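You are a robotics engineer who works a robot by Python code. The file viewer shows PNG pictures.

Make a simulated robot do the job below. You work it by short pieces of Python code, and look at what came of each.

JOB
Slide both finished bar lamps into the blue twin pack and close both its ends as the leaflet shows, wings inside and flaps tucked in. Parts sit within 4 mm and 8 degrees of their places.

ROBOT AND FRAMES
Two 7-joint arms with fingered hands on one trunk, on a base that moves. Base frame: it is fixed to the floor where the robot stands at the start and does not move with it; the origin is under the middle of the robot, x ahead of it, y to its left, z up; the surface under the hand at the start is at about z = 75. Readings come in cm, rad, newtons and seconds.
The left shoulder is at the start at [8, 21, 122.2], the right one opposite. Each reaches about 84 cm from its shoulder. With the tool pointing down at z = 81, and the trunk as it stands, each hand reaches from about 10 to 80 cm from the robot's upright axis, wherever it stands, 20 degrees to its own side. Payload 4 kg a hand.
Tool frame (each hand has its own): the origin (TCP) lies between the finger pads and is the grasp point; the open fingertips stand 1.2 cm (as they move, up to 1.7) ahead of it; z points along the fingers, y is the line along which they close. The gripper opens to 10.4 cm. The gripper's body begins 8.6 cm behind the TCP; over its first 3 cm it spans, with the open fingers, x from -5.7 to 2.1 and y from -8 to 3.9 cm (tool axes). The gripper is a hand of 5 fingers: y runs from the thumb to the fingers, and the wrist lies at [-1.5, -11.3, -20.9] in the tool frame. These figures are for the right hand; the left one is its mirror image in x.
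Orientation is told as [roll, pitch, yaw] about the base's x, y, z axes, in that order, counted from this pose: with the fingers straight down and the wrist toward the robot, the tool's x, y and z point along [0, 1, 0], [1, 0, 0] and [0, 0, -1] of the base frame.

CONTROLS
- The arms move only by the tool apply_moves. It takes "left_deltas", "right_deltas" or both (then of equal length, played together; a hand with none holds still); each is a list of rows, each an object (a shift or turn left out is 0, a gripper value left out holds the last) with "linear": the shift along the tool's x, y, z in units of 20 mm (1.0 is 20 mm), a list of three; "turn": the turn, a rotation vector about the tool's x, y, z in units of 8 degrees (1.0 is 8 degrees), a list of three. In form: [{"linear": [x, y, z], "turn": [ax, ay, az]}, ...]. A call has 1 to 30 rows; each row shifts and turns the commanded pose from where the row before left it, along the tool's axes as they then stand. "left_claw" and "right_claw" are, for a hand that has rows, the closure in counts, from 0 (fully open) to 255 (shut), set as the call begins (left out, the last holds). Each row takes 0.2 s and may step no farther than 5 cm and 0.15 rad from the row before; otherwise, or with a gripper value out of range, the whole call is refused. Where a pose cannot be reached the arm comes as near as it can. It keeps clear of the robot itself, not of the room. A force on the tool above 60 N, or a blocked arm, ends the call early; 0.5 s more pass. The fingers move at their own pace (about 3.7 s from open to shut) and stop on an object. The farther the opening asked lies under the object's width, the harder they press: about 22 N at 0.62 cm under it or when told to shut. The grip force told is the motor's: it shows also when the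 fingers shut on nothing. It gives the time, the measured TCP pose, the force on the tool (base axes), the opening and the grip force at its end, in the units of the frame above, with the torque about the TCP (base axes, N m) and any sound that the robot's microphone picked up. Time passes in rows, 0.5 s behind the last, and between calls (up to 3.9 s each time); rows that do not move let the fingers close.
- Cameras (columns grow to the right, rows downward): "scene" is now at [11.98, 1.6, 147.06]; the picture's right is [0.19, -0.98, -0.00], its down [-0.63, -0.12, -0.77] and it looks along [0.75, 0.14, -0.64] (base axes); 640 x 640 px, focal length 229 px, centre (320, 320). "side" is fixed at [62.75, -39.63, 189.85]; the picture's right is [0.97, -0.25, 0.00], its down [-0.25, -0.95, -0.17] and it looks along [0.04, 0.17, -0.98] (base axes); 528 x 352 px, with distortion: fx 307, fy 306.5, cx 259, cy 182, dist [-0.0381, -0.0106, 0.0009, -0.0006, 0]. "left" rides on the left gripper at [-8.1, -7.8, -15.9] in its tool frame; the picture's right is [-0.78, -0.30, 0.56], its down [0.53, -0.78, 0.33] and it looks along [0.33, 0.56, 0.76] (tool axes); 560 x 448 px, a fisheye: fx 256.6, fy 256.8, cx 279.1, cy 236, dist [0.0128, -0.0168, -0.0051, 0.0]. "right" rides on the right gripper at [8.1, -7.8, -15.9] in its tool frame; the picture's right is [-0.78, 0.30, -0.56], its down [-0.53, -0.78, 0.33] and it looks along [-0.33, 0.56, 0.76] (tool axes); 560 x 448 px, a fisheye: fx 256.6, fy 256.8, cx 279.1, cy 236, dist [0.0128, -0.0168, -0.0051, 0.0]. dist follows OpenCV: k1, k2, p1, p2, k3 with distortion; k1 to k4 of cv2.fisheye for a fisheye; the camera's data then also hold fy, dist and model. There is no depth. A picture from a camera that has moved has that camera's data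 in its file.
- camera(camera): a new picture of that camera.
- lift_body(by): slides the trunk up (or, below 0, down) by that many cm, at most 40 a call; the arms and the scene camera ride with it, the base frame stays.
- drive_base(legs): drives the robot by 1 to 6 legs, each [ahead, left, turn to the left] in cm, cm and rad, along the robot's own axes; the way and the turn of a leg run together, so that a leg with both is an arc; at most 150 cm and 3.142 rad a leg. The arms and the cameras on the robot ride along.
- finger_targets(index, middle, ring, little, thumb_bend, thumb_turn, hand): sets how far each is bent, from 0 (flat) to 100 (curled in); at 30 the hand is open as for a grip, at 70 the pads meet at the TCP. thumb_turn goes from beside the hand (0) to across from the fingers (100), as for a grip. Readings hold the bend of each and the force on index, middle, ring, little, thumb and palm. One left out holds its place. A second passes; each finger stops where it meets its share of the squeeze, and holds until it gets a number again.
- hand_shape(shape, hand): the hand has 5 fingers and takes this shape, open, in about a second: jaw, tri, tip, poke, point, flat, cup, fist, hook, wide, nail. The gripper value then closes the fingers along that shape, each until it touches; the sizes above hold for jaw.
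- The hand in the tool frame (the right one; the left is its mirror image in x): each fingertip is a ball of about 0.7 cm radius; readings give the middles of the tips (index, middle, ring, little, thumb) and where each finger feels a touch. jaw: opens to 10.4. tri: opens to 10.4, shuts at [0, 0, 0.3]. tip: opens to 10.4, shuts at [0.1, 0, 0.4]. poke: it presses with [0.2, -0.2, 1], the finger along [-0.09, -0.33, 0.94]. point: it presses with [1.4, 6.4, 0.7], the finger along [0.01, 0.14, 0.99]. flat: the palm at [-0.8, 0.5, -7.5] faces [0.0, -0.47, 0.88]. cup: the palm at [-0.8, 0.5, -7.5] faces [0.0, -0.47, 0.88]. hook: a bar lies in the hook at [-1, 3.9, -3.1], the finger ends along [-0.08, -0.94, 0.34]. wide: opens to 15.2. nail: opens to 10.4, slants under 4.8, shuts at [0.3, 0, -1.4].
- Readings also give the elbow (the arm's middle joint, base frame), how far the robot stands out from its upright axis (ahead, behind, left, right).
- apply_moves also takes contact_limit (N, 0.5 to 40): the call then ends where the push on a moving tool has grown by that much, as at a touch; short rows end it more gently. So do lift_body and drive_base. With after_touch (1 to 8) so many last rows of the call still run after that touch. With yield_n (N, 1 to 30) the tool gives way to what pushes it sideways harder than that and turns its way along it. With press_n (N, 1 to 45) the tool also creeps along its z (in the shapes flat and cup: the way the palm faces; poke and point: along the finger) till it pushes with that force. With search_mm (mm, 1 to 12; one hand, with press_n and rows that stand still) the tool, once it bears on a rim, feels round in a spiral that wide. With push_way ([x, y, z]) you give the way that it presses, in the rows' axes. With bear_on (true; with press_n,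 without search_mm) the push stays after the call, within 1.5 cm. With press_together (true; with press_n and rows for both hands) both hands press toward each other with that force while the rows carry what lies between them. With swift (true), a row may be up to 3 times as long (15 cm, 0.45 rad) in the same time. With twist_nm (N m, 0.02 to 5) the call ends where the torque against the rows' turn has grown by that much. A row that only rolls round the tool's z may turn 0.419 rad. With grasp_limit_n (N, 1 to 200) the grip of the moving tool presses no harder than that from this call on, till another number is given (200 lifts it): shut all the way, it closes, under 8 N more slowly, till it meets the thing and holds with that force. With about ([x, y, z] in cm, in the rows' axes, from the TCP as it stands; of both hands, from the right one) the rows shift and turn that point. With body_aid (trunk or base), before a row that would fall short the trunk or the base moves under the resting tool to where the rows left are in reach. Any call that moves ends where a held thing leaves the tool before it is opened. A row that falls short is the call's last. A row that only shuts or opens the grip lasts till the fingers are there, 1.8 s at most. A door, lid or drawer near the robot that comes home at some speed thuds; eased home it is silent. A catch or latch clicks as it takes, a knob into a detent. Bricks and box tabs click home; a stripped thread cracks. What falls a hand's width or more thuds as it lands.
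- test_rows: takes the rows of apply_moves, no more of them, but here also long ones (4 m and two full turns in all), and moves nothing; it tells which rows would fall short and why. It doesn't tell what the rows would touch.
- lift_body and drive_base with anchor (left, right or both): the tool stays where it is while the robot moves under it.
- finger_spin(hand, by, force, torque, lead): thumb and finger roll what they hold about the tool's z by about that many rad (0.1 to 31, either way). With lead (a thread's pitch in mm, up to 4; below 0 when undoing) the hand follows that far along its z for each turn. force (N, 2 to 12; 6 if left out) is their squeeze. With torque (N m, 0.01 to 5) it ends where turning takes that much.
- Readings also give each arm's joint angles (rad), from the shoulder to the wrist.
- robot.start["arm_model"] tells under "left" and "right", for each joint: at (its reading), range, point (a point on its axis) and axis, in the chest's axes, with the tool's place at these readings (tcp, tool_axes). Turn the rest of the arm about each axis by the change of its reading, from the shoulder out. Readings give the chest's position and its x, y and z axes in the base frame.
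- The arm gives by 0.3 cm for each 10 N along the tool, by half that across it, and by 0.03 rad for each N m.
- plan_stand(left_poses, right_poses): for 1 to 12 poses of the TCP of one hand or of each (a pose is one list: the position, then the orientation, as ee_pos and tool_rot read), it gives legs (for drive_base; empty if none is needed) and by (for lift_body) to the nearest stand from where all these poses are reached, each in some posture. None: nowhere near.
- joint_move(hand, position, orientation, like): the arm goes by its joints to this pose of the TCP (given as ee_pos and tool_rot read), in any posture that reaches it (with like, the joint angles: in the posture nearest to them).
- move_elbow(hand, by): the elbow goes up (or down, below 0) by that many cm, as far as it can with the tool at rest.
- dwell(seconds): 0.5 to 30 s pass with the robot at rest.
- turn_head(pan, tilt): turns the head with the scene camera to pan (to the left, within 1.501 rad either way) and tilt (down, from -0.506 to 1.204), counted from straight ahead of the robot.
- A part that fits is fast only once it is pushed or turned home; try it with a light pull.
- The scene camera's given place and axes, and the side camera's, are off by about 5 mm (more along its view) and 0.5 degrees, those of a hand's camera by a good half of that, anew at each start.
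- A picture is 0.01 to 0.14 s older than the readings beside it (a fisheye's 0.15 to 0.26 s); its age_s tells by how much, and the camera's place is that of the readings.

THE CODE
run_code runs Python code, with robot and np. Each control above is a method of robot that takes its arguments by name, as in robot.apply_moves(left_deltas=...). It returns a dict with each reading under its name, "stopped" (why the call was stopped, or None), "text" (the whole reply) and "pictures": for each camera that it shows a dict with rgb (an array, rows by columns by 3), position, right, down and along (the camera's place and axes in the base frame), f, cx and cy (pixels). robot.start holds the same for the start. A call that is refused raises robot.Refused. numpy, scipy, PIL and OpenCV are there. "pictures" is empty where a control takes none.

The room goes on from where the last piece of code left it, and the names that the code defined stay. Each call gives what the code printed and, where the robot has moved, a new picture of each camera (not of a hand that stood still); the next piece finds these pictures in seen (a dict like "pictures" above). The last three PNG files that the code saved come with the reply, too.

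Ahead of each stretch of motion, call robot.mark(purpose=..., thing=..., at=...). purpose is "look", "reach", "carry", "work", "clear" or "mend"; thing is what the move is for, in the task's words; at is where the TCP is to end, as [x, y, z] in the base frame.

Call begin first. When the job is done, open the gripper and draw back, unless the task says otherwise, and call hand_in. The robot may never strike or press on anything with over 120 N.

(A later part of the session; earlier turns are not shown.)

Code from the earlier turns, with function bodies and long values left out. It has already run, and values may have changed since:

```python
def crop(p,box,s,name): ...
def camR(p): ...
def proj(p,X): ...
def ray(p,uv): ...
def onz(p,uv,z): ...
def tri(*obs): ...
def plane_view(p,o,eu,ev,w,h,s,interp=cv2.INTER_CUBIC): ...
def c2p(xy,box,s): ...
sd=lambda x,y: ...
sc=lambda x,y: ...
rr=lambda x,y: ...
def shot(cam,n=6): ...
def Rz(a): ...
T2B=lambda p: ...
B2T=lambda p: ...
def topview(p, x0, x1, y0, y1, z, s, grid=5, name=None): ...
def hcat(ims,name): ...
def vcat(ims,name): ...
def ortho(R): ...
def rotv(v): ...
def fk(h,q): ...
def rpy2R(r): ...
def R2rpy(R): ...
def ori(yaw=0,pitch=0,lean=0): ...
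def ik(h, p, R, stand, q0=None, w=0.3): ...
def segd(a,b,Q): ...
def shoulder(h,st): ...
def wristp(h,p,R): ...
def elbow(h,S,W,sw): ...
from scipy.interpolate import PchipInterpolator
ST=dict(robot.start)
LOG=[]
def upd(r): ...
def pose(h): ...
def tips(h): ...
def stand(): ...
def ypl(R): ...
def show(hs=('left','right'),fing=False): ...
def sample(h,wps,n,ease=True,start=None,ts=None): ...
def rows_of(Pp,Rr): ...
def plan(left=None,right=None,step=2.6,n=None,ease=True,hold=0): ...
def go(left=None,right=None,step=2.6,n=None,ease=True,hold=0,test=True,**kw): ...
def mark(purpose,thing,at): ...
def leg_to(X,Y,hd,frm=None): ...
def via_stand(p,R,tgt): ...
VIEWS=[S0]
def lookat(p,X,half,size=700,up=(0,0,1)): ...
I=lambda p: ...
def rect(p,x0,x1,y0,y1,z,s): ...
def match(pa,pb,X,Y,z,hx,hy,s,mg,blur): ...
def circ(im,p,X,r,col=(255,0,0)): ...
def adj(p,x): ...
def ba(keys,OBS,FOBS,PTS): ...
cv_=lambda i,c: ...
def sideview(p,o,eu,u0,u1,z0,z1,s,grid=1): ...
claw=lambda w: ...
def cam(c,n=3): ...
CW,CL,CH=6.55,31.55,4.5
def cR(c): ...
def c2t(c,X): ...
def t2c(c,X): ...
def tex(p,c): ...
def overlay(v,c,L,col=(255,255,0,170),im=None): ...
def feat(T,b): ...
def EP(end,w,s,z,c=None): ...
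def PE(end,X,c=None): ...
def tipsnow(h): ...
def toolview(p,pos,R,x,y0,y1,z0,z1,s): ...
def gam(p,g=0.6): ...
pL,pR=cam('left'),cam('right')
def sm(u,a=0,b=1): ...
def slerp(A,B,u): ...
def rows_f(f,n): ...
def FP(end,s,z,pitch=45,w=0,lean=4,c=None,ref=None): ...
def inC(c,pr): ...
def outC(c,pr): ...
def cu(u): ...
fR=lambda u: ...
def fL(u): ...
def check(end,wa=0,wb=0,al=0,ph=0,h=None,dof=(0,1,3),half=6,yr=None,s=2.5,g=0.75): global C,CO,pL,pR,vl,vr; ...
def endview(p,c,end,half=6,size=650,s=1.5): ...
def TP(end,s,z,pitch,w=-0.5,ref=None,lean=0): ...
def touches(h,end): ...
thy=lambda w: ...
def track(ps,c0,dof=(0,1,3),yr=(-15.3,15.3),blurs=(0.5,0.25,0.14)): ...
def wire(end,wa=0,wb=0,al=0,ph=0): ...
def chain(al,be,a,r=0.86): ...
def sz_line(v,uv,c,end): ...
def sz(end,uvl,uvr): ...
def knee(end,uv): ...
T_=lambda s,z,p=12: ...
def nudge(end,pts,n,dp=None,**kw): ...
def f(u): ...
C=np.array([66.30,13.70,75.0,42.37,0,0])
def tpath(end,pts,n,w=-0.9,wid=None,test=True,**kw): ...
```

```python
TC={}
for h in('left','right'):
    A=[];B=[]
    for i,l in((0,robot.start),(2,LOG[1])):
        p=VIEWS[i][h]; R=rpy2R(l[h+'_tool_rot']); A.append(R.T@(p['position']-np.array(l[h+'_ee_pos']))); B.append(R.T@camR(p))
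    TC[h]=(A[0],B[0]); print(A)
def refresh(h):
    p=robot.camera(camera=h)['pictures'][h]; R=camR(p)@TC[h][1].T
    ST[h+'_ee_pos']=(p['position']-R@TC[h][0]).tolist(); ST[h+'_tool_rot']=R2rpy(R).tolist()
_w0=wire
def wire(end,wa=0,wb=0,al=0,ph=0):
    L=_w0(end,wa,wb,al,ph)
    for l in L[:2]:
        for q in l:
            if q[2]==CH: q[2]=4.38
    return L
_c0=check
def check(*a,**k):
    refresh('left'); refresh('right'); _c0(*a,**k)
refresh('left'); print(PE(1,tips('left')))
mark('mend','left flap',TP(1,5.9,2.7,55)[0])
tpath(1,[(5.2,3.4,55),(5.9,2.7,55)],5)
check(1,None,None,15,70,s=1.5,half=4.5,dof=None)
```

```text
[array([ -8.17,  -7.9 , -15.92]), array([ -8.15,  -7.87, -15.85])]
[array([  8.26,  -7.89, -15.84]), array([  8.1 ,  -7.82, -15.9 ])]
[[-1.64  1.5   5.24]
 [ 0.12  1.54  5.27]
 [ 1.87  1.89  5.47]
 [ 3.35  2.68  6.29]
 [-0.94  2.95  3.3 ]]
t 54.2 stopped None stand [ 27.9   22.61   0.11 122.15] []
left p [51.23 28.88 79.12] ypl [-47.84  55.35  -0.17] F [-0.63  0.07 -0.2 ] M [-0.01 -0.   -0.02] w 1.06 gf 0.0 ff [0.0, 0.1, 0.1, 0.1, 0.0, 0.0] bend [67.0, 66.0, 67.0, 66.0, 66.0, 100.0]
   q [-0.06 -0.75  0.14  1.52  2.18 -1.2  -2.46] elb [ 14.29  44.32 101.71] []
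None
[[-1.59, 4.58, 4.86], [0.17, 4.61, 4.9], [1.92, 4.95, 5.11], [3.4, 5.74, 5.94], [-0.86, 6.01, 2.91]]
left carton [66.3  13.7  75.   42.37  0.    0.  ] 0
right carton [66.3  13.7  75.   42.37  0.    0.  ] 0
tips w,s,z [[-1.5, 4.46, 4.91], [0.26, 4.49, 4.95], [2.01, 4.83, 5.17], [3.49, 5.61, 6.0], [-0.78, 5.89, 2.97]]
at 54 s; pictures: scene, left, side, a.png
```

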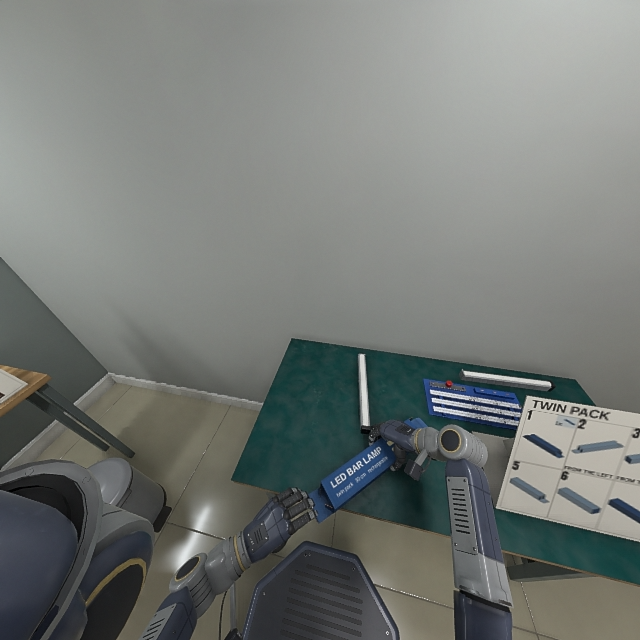

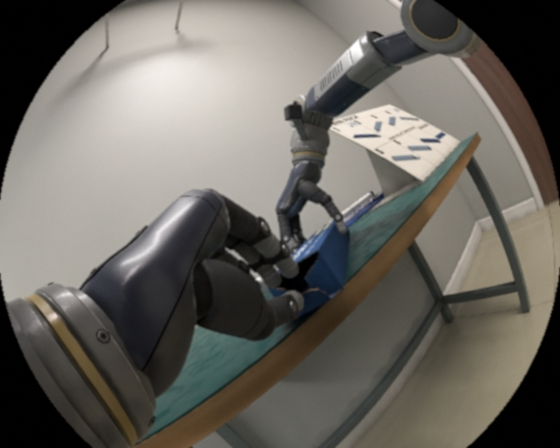

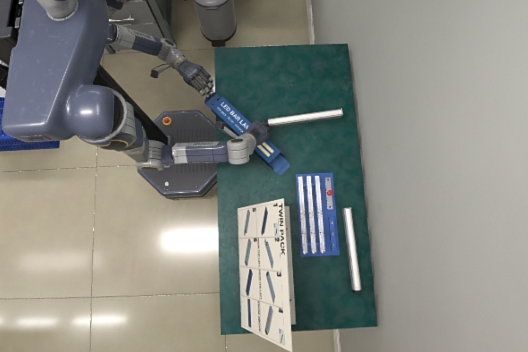

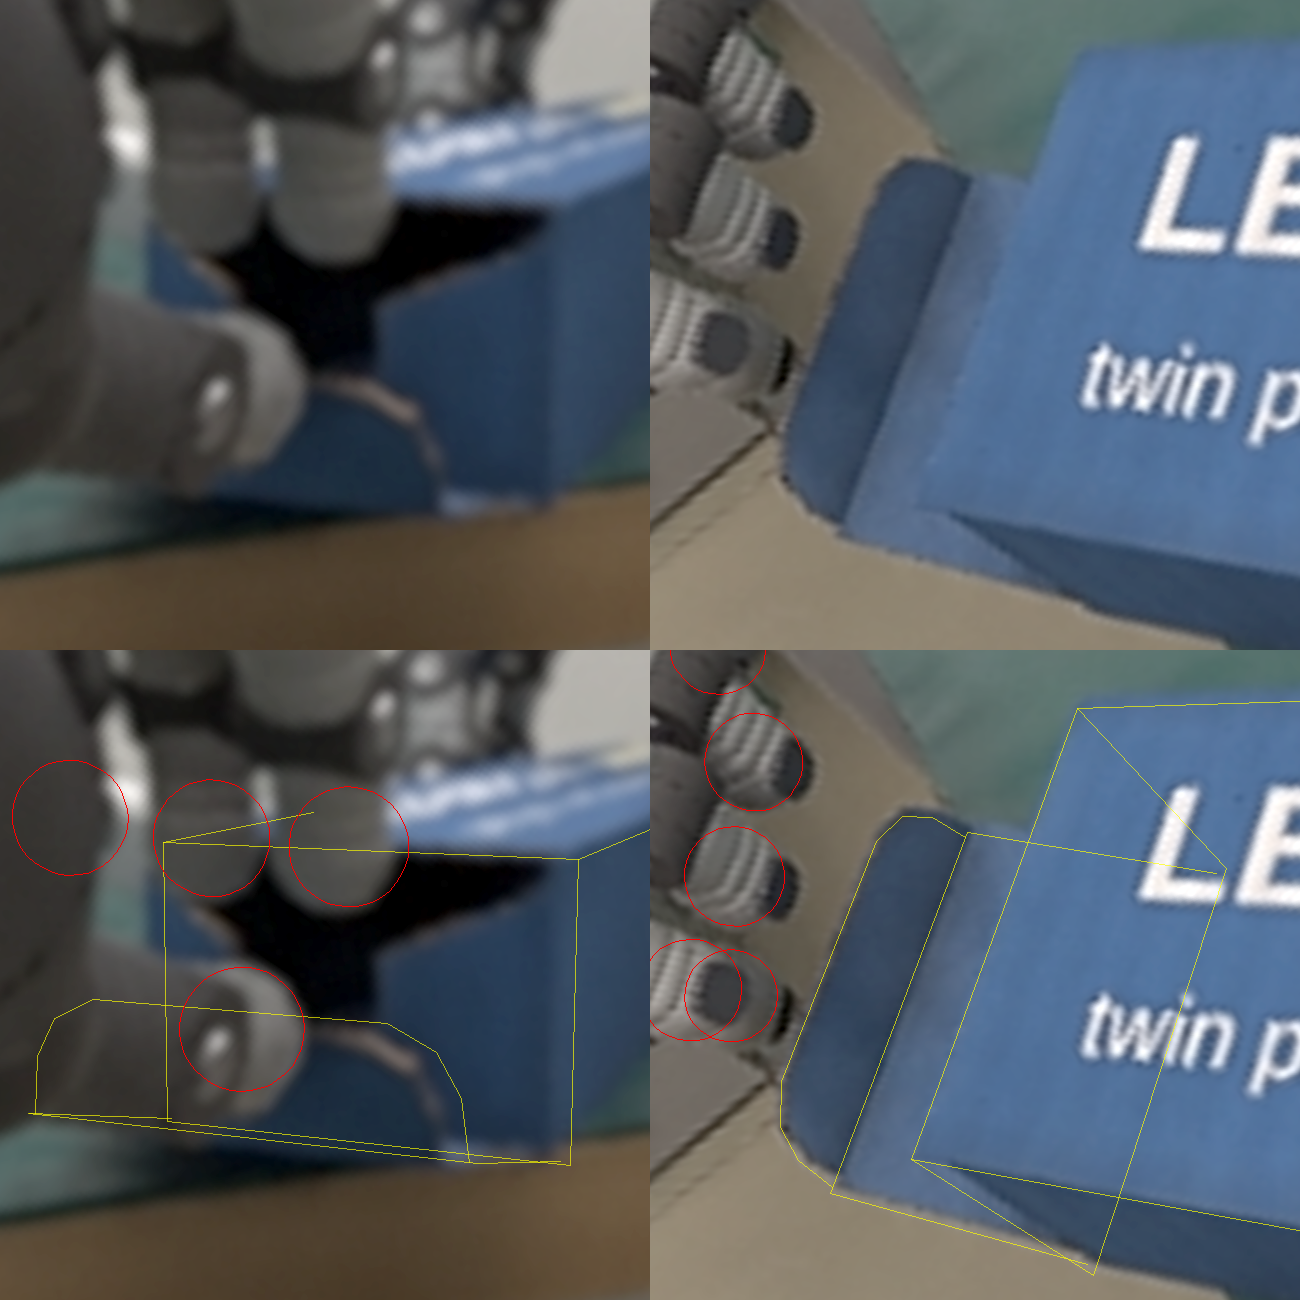

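```python
C[:3]=c2t(C,[0.2,0,0])
mark('work','left flap',TP(1,3.0,3.8,55)[0])
tpath(1,[(5.45,1.6,55),(5.05,1.5,55),(4.55,2.5,55),(3.85,3.3,55),(2.95,3.8,55)],10,w=-0.95,contact_limit=4)
check(1,None,None,60,70,s=1.0,half=4.5,dof=None)
```

```text
t 56.7 stopped None stand [ 27.9   22.61   0.11 122.15] []
left p [53.33 26.71 79.99] ypl [-48.24  54.77  -0.63] F [-0.06  0.29  0.  ] M [-0.    0.01  0.01] w 0.98 gf 0.1 ff [0.0, 0.0, 0.1, 0.0, 0.1, 0.0] bend [67.0, 66.0, 67.0, 66.0, 67.0, 100.0]
   q [-0.03 -0.72  0.07  1.57  2.14 -1.11 -2.43] elb [ 14.79  43.79 100.92] []
None
[[-1.7, 1.55, 5.72], [0.06, 1.58, 5.76], [1.81, 1.92, 5.99], [3.28, 2.7, 6.83], [-0.97, 3.0, 3.78]]
left carton [66.45 13.83 75.   42.37  0.    0.  ] 0
right carton [66.45 13.83 75.   42.37  0.    0.  ] 0
tips w,s,z [[-1.77, 1.57, 5.67], [-0.01, 1.6, 5.72], [1.74, 1.93, 5.95], [3.21, 2.71, 6.79], [-1.03, 3.02, 3.74]]
at 57 s; pictures: scene, left, side, a.png
```

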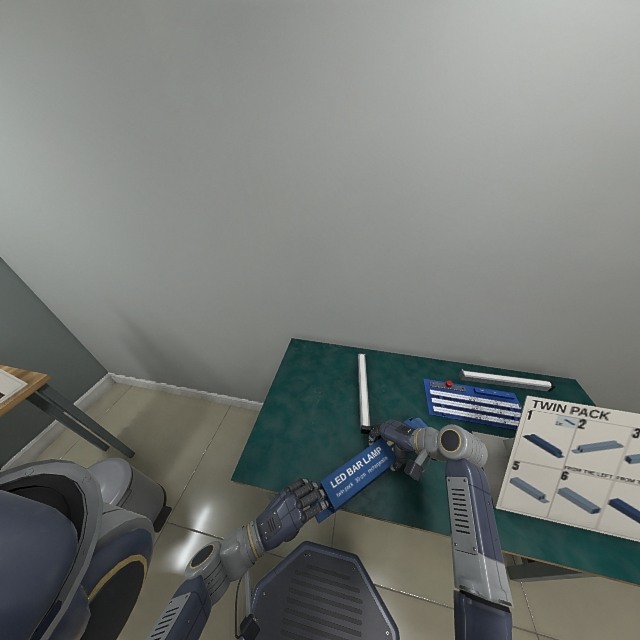

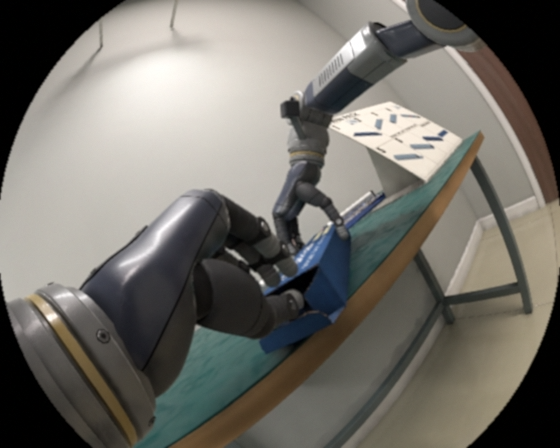

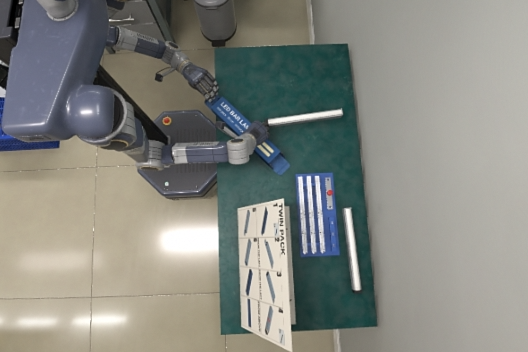

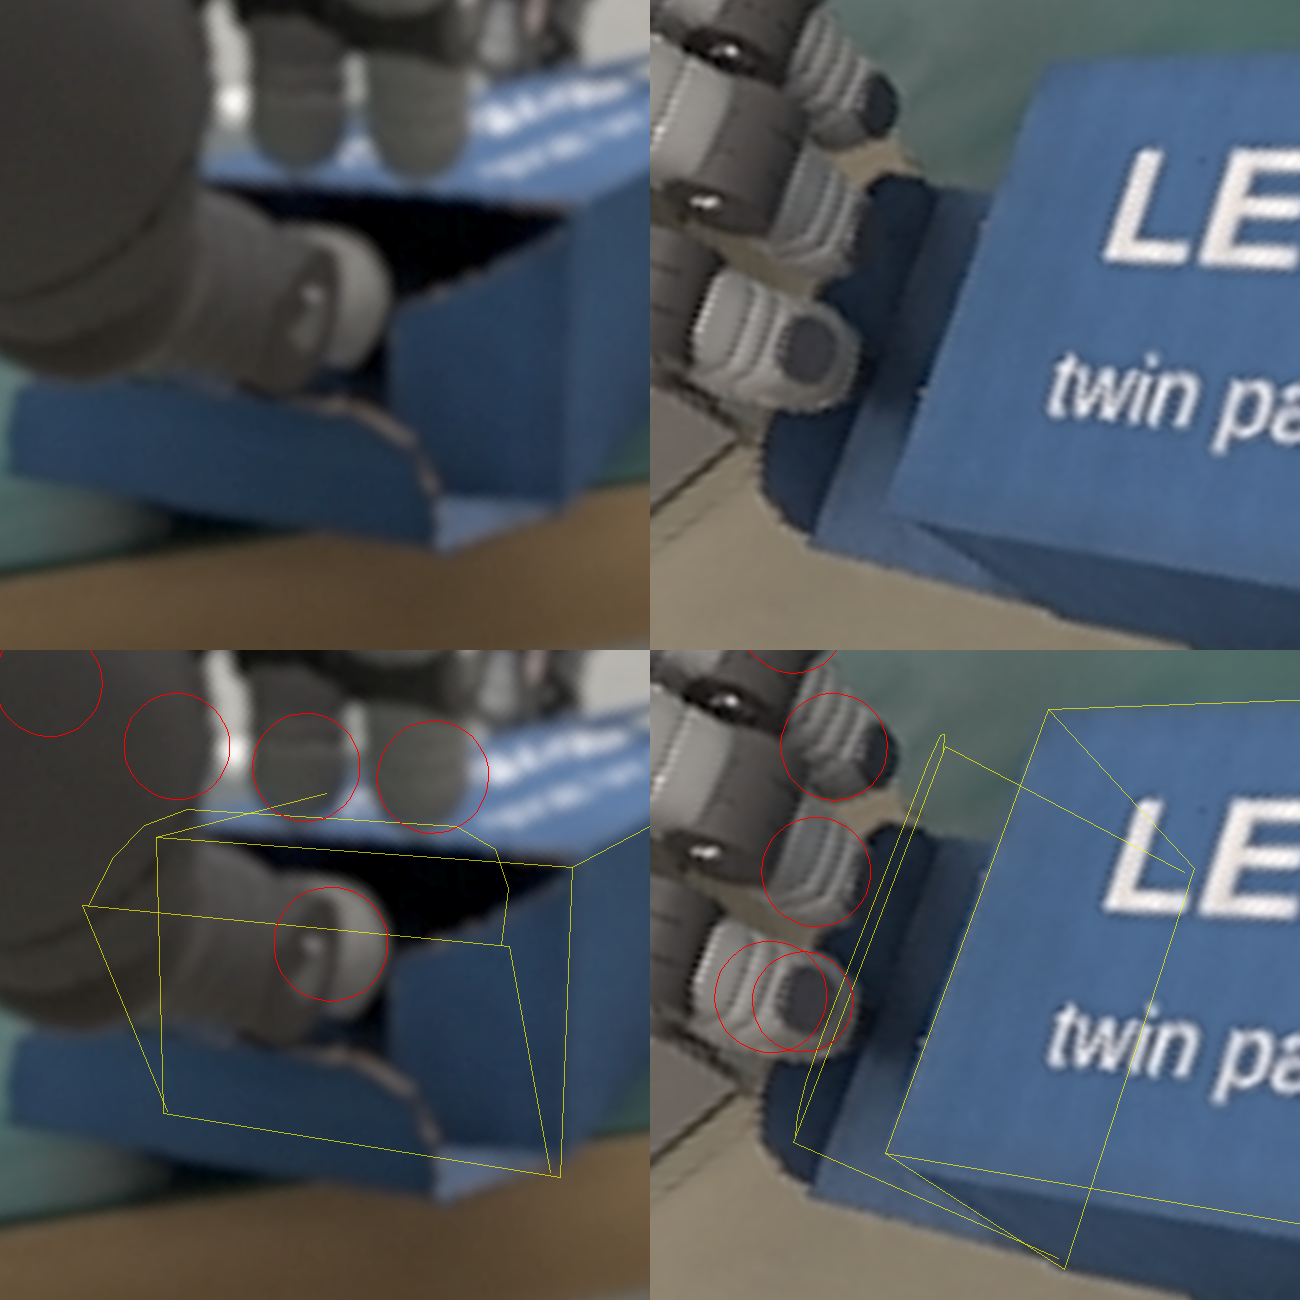

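```python
C[:3]=c2t(C,[-0.08,0,0.03])
mark('mend','left flap',TP(1,2.95,3.3,62,ref=thy(2.8))[0])
tpath(1,[(4.9,3.7,51),(5.6,2.4,47),(5.5,0.6,45),(4.9,-0.1,45),(4.0,-0.05,46)],11,w=-1.0,wid=2.8,contact_limit=5)
if ST['stopped'] is None:
    tpath(1,[(3.75,1.2,52),(3.35,2.2,58),(2.95,3.3,62)],8,w=-1.0,contact_limit=5)
check(1,None,None,59,70,s=1.0,half=4.5,dof=None)
```

```text
t 59.5 stopped stopped in row 9 (left hand): the force on the tool changed by as much as was asked; the commanded pose now lies on the row's line, as far along as the tool got stand [ 27.9   22.61   0.11 121.88] []
left p [52.04 28.01 77.5 ] ypl [-47.5   45.66   0.46] F [ 0.75 -0.15  2.2 ] M [-0.    0.02 -0.02] w 2.82 gf 0.1 ff [0.0, 0.1, 0.0, 0.0, 2.4, 0.0] bend [60.0, 59.0, 60.0, 59.0, 59.0, 100.0]
   q [-0.08 -0.77  0.1   1.64  2.04 -0.97 -2.34] elb [ 13.79  44.94 101.96] ['left_touch: [-, -, -, -, [-0.43, -2.23, 1.06]]']
[None, None, None, None, [-1.45, 5.21, 0.14]]
[[-1.61, 2.71, 3.65], [0.08, 2.69, 3.74], [1.81, 2.9, 3.93], [3.31, 3.58, 4.87], [-1.04, 5.66, 0.86]]
left carton [66.39 13.78 75.03 42.37  0.    0.  ] 0
right carton [66.39 13.78 75.03 42.37  0.    0.  ] 0
tips w,s,z [[-1.67, 2.38, 3.68], [0.02, 2.36, 3.78], [1.74, 2.58, 3.97], [3.25, 3.25, 4.92], [-1.1, 5.35, 0.91]]
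at 59 s; pictures: scene, left, side, a.png
```

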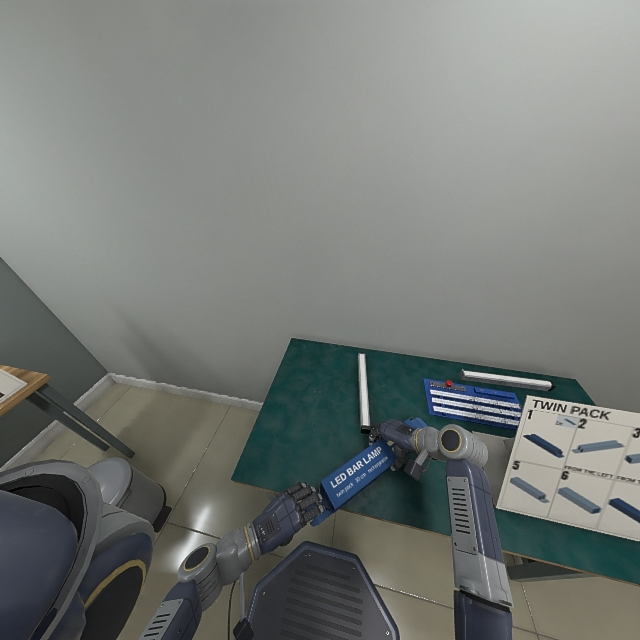

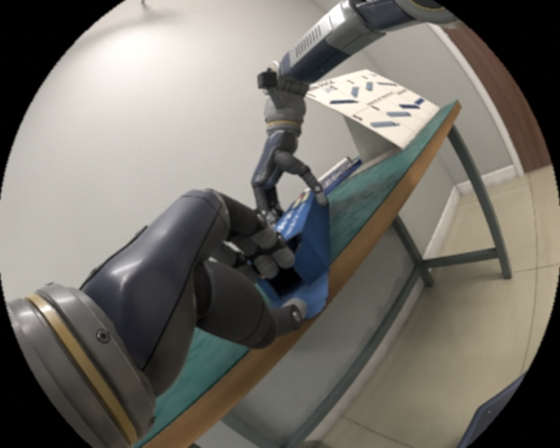

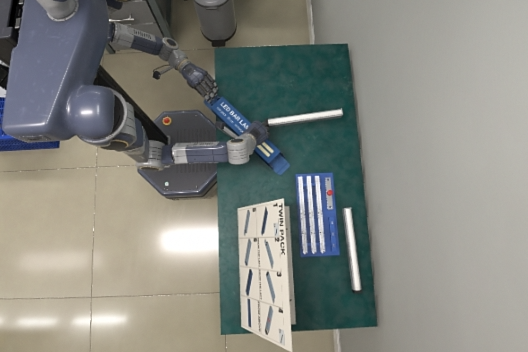

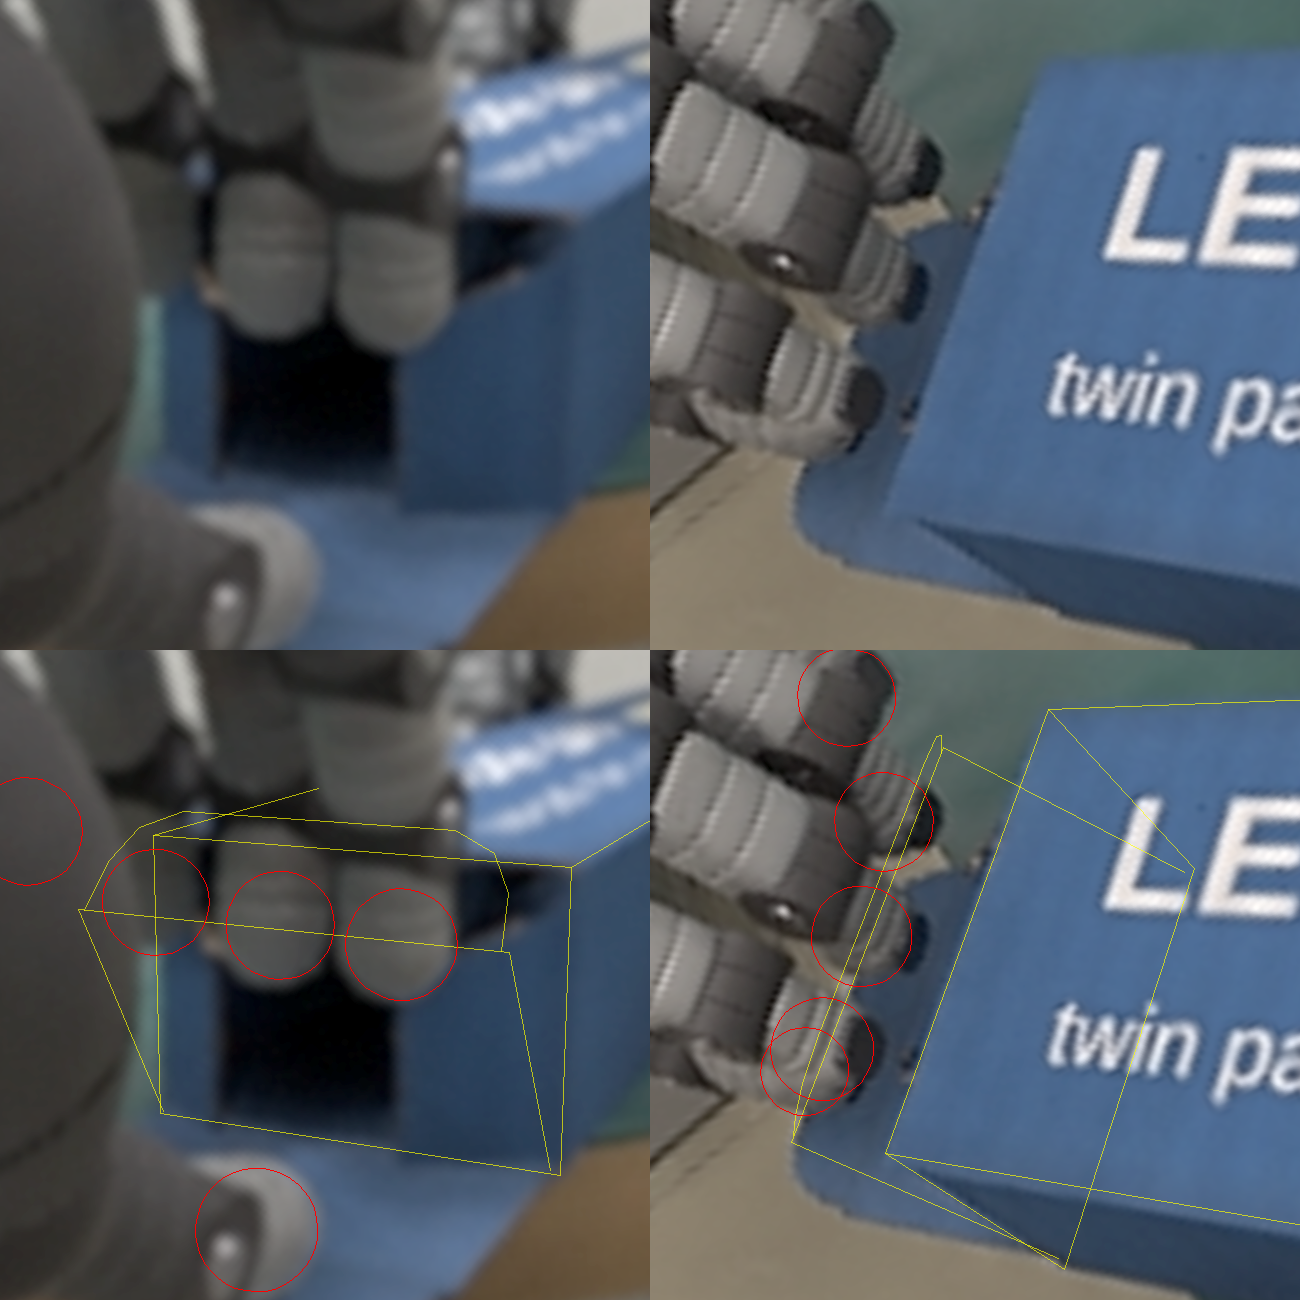

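```python
mark('mend','left flap',TP(1,7.2,1.0,45)[0])
tpath(1,[(5.9,1.15,45),(7.2,1.05,45)],4,w=-1.0)
check(1,55,55,10,47,s=2.5,half=4.5,dof=None)
```

```text
t 60.7 stopped None stand [ 27.9   22.61   0.11 121.89] []
left p [50.88 29.27 77.6 ] ypl [-47.1   44.81   0.29] F [ 0.49 -0.41  0.1 ] M [0.01 0.   0.  ] w 2.94 gf 0.0 ff [0.0, 0.0, 0.1, 0.0, 0.0, 0.0] bend [60.0, 59.0, 60.0, 59.0, 58.0, 100.0]
   q [-0.07 -0.81  0.14  1.65  2.04 -1.   -2.35] elb [ 12.8   44.58 102.97] []
None
[[-1.6, 4.4, 3.72], [0.09, 4.39, 3.81], [1.81, 4.62, 4.01], [3.31, 5.3, 4.96], [-0.99, 7.5, 0.85]]
left carton [66.39 13.78 75.03 42.37  0.    0.  ] 0
right carton [66.39 13.78 75.03 42.37  0.    0.  ] 0
tips w,s,z [[-1.56, 4.24, 3.65], [0.13, 4.24, 3.74], [1.85, 4.47, 3.95], [3.35, 5.14, 4.9], [-0.94, 7.36, 0.79]]
at 61 s; pictures: scene, left, side, a.png
```

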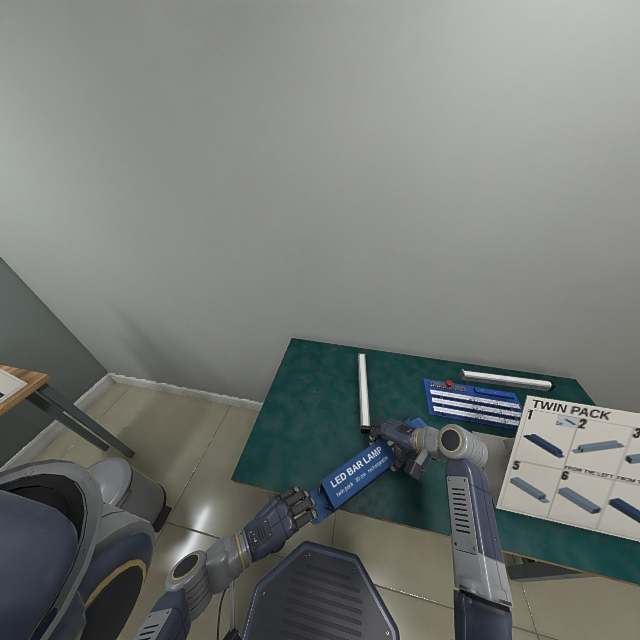

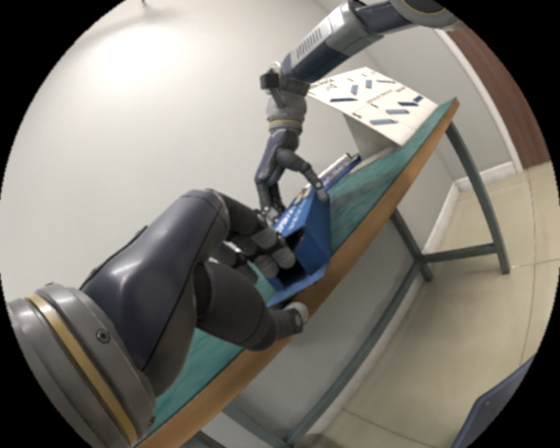

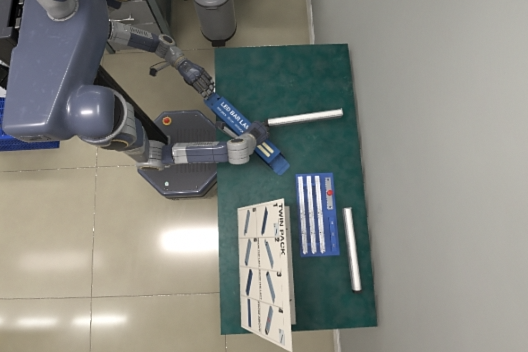

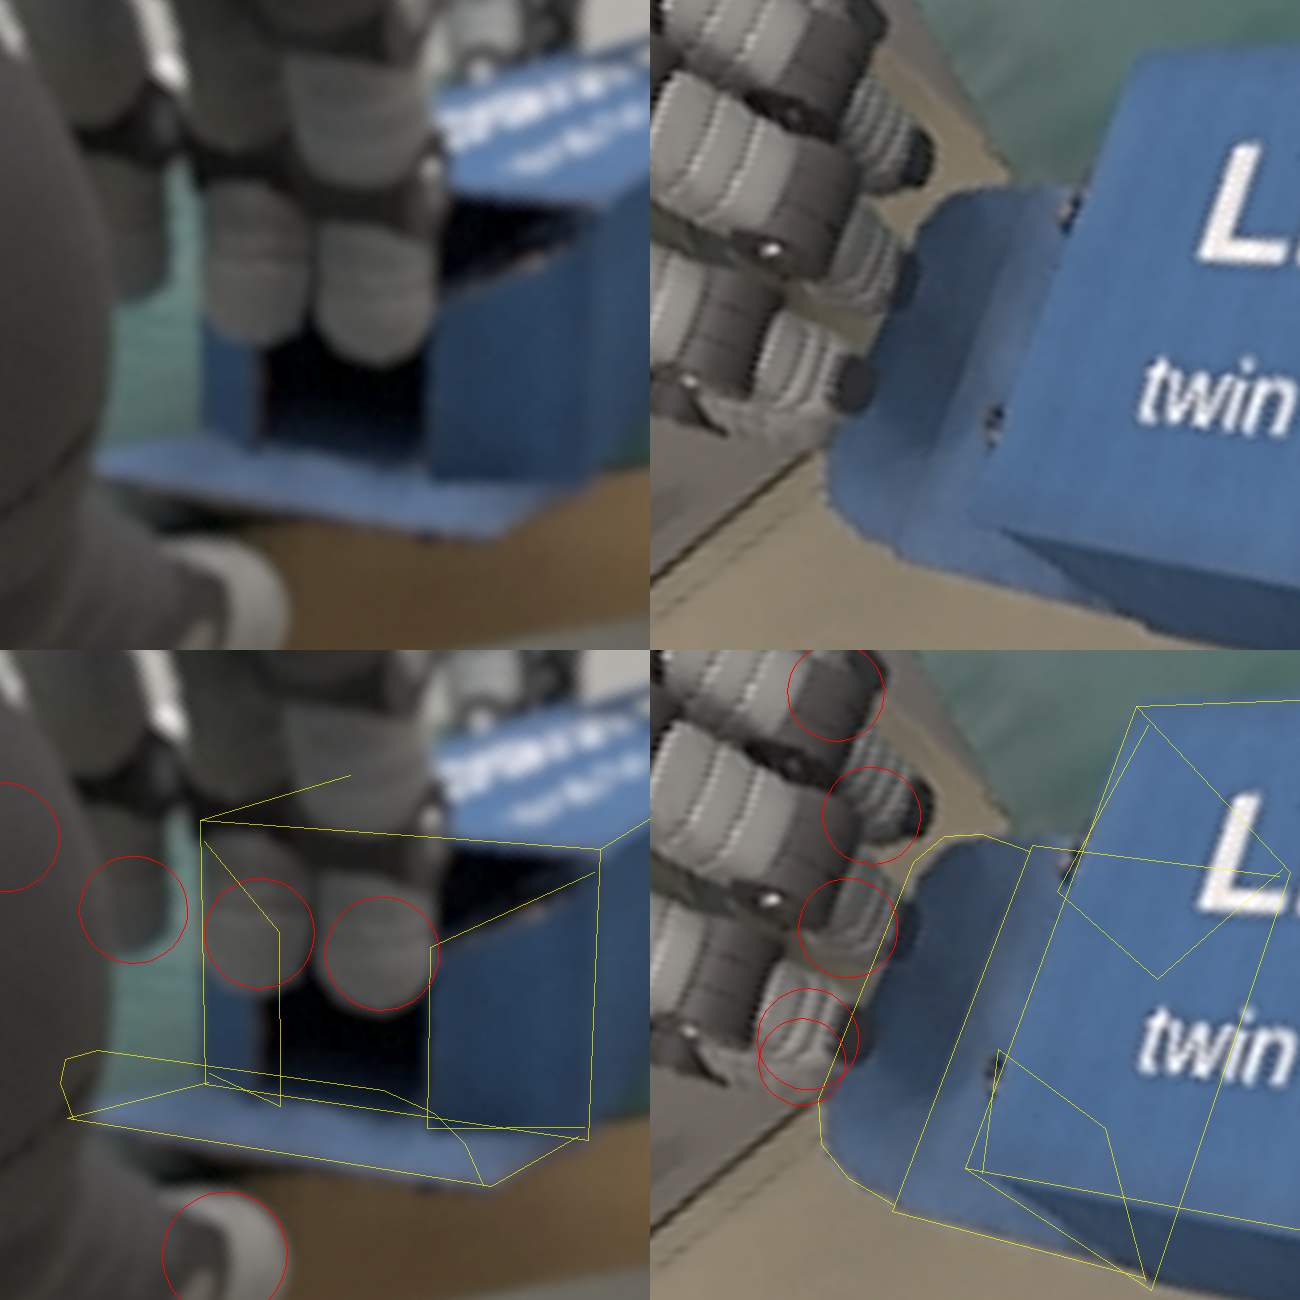

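```python
mark('work','left flap',TP(1,3.9,1.5,50)[0])
tpath(1,[(6.0,0.65,45),(5.4,1.3,46),(4.85,1.85,48),(4.25,1.85,50),(3.85,1.5,50)],9,w=-1.0,contact_limit=5)
check(1,55,55,0,145,s=2.5,half=4.5,dof=None)
```

```text
t 63.3 stopped stopped in row 9 (left hand): the force on the tool changed by as much as was asked; the commanded pose now lies on the row's line, as far along as the tool got stand [ 27.9   22.61   0.11 121.89] []
left p [52.74 27.2  78.59] ypl [-47.61  49.68   0.06] F [-1.77  2.59 -0.7 ] M [0.06 0.05 0.01] w 2.94 gf 0.0 ff [0.0, 0.1, 0.0, 0.1, 3.4, 0.0] bend [60.0, 59.0, 60.0, 59.0, 58.0, 100.0]
   q [-0.04 -0.75  0.07  1.62  2.07 -1.03 -2.37] elb [ 14.07  43.77 101.56] ['left_touch: [-, -, -, -, [0.1, -2.18, 1.0]]']
[None, None, None, None, [-0.95, 3.99, 1.25]]
[[-1.64, 1.72, 4.85], [0.05, 1.71, 4.95], [1.77, 1.95, 5.13], [3.27, 2.7, 6.03], [-1.15, 4.53, 1.57]]
left carton [66.39 13.78 75.03 42.37  0.    0.  ] 0
right carton [66.39 13.78 75.03 42.37  0.    0.  ] 0
tips w,s,z [[-1.8, 1.4, 4.94], [-0.11, 1.4, 5.04], [1.61, 1.63, 5.23], [3.11, 2.37, 6.12], [-1.31, 4.22, 1.67]]
at 63 s; pictures: scene, left, side, a.png
```

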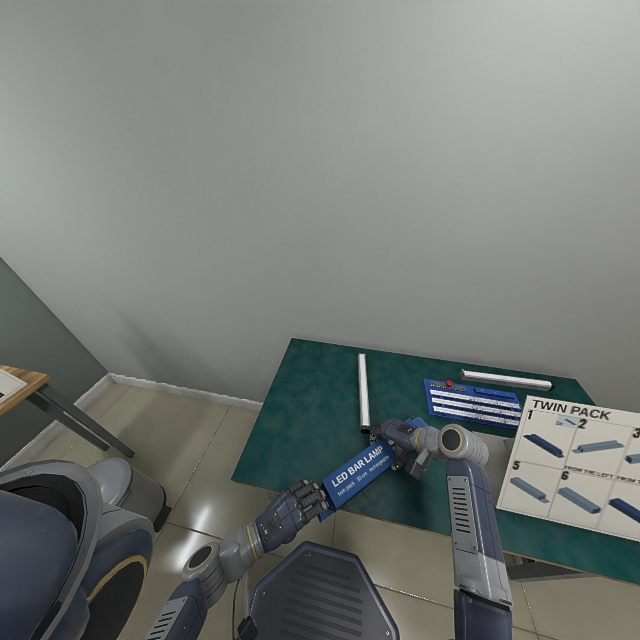

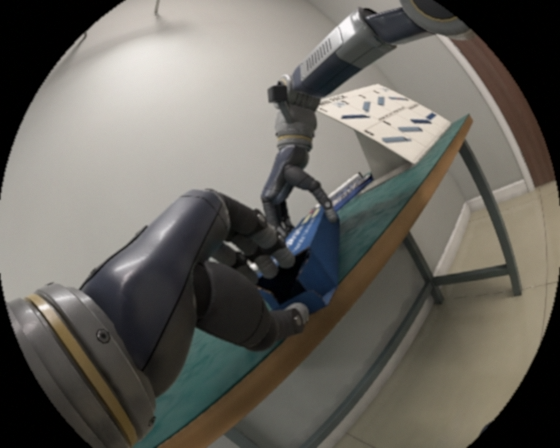

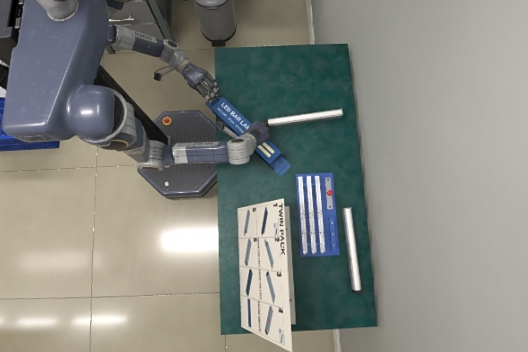

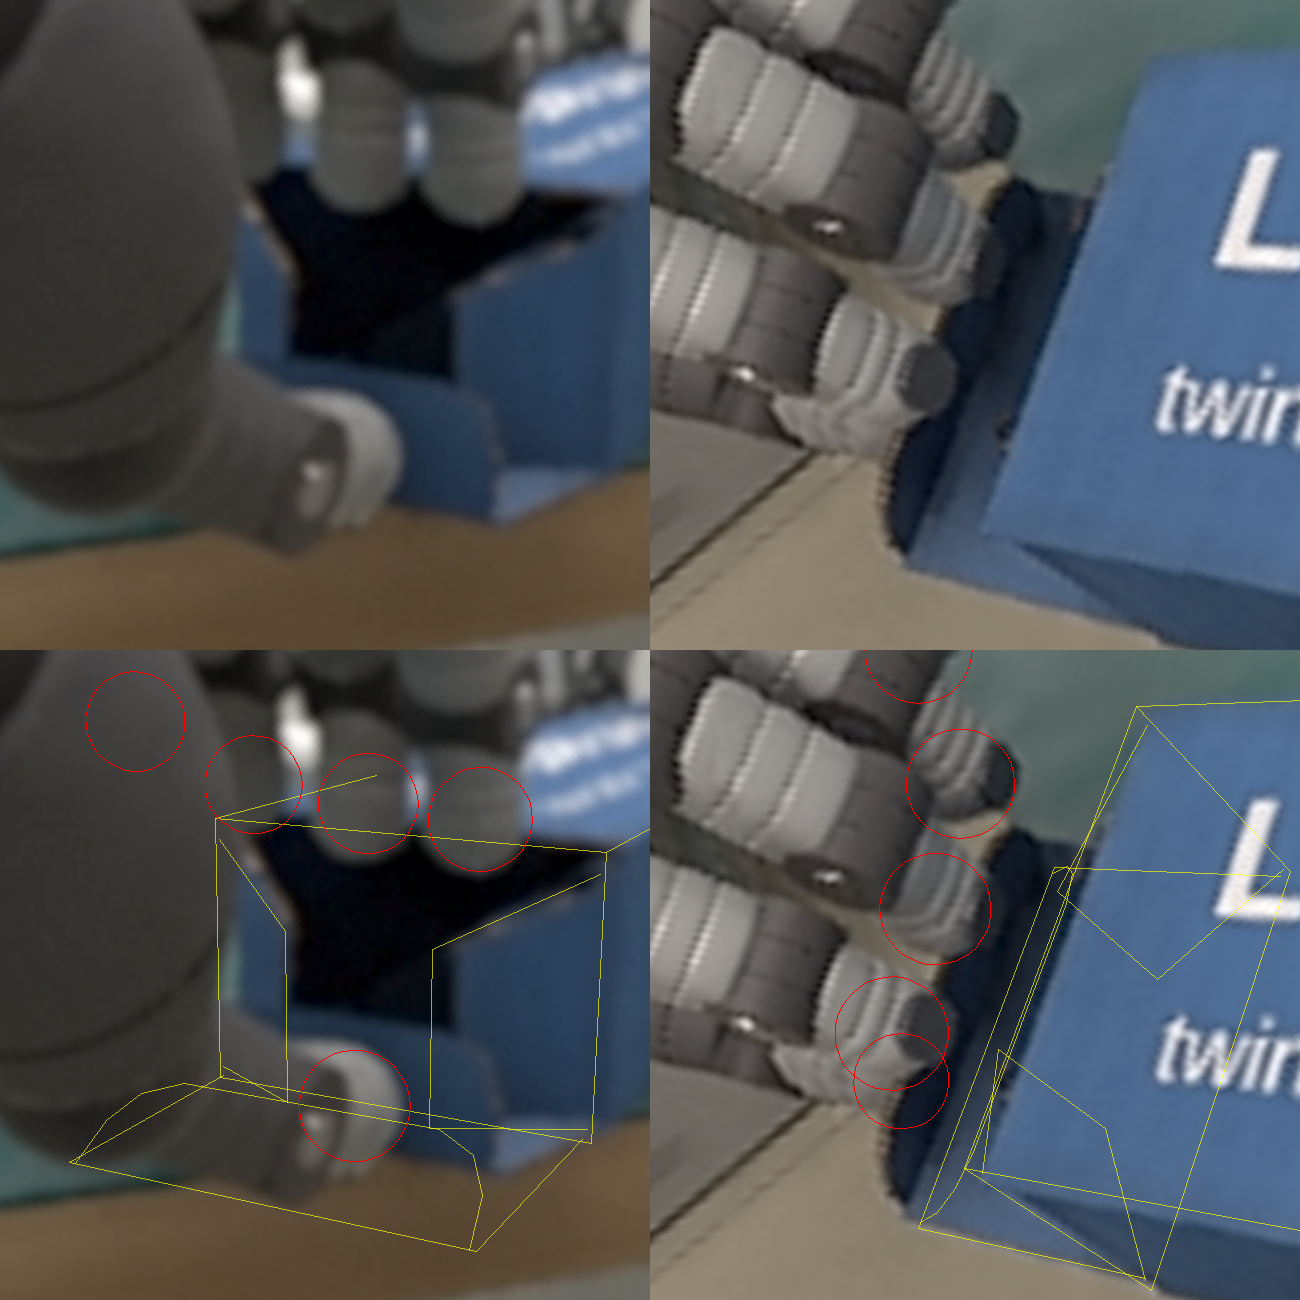

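```python
mark('work','left flap',TP(1,3.8,1.3,50)[0])
tpath(1,[(4.75,1.95,50),(4.6,2.4,50),(4.15,1.95,50),(3.8,1.3,51)],7,w=-1.1,contact_limit=6)
check(1,52,52,2,140,s=2.5,half=4.5,dof=None)
print(track(pR,C,yr=(-2,15)))
```

```text
t 65.2 stopped None stand [ 27.9   22.61   0.11 121.89] []
left p [53.3  26.91 78.36] ypl [-47.9   51.39  -0.4 ] F [-0.87  0.23  0.7 ] M [ 0.01  0.05 -0.01] w 2.73 gf 0.0 ff [0.1, 0.1, 0.0, 0.1, 0.8, 0.1] bend [60.0, 59.0, 60.0, 59.0, 60.0, 100.0]
   q [-0.02 -0.72  0.07  1.57  2.09 -1.06 -2.4 ] elb [ 14.86  43.84 100.83] ['left_touch: [-, -, -, -, [-0.46, -2.49, 1.19]]']
[None, None, None, None, [-1.27, 3.37, 0.64]]
[[-1.43, 1.17, 4.66], [0.26, 1.16, 4.77], [1.98, 1.41, 4.96], [3.47, 2.18, 5.84], [-0.83, 3.89, 1.35]]
left carton [66.39 13.78 75.03 42.37  0.    0.  ] 0
right carton [66.39 13.78 75.03 42.37  0.    0.  ] 0
tips w,s,z [[-1.3, 0.99, 4.62], [0.39, 0.98, 4.73], [2.11, 1.22, 4.91], [3.61, 1.99, 5.79], [-0.69, 3.71, 1.31]]
(array([66.55, 13.5 , 75.03, 42.15,  0.  ,  0.  ]), 0.07)
at 65 s; pictures: scene, left, side, a.png
```

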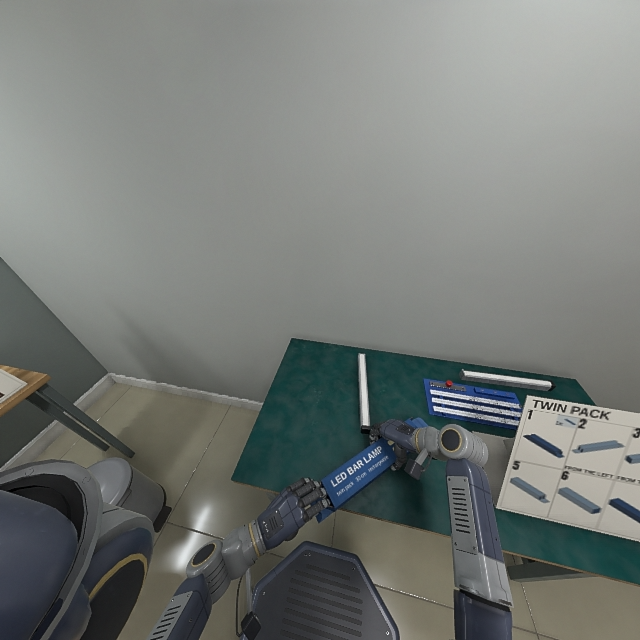

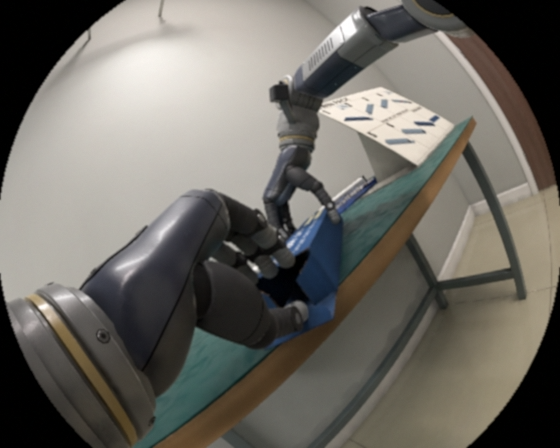

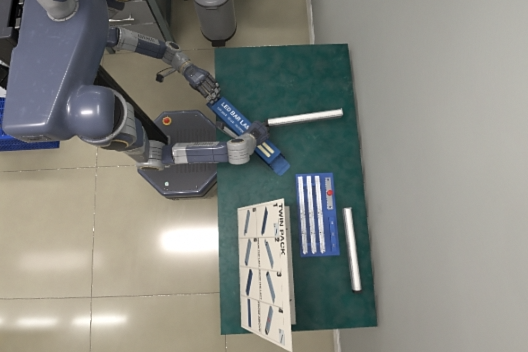

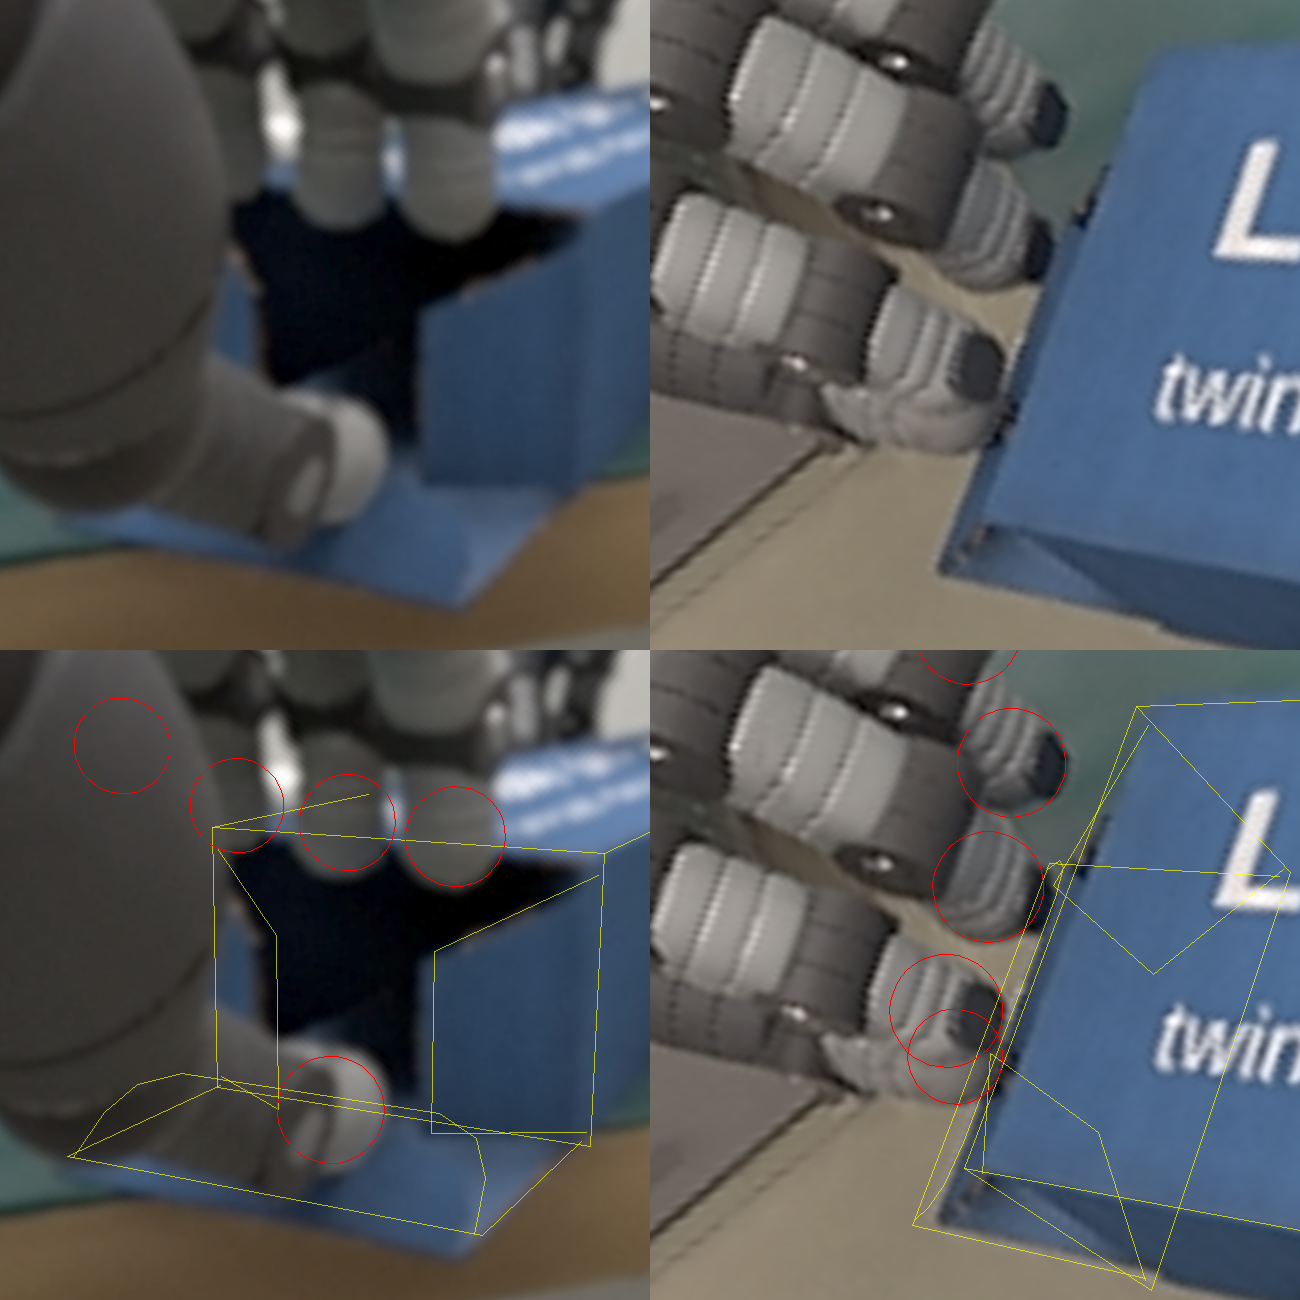

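```python
C=np.array([66.6,13.7,75.0,42.2,0,0])
mark('work','left flap',TP(1,3.95,0.2,45)[0])
tpath(1,[(4.75,1.5,49),(5.5,1.2,47),(5.6,0.3,45),(5.1,-0.45,45),(4.2,-0.5,45),(3.9,0.2,46)],10,w=-0.95,contact_limit=5)
check(1,85,85,16,88,s=2.0,half=4.5,dof=None)
```

```text
t 67.8 stopped None stand [ 27.9   22.61   0.11 121.89] []
left p [53.4  26.8  77.06] ypl [-47.44  46.01   0.17] F [-0.55  1.62 -0.7 ] M [-0.01 -0.02  0.02] w 2.73 gf 0.0 ff [0.2, 1.3, 0.2, 0.1, 0.0, 0.0] bend [59.0, 60.0, 59.0, 59.0, 60.0, 100.0]
   q [-0.05 -0.72  0.05  1.61  2.02 -0.95 -2.34] elb [ 14.4   44.48 100.91] ['left_touch: [-, [1.04, 3.81, 0.11], -, -, -]']
[None, [0.08, 0.07, 4.72], None, None, None]
[[-1.57, 1.09, 3.24], [0.14, 1.16, 3.19], [1.75, 1.32, 3.53], [3.34, 2.01, 4.48], [-1.0, 4.12, 0.2]]
left carton [66.6 13.7 75.  42.2  0.   0. ] 0
right carton [66.6 13.7 75.  42.2  0.   0. ] 0
tips w,s,z [[-1.56, 0.81, 3.13], [0.15, 0.88, 3.08], [1.76, 1.04, 3.42], [3.35, 1.72, 4.37], [-0.99, 3.85, 0.09]]
at 68 s; pictures: scene, left, side, a.png
```

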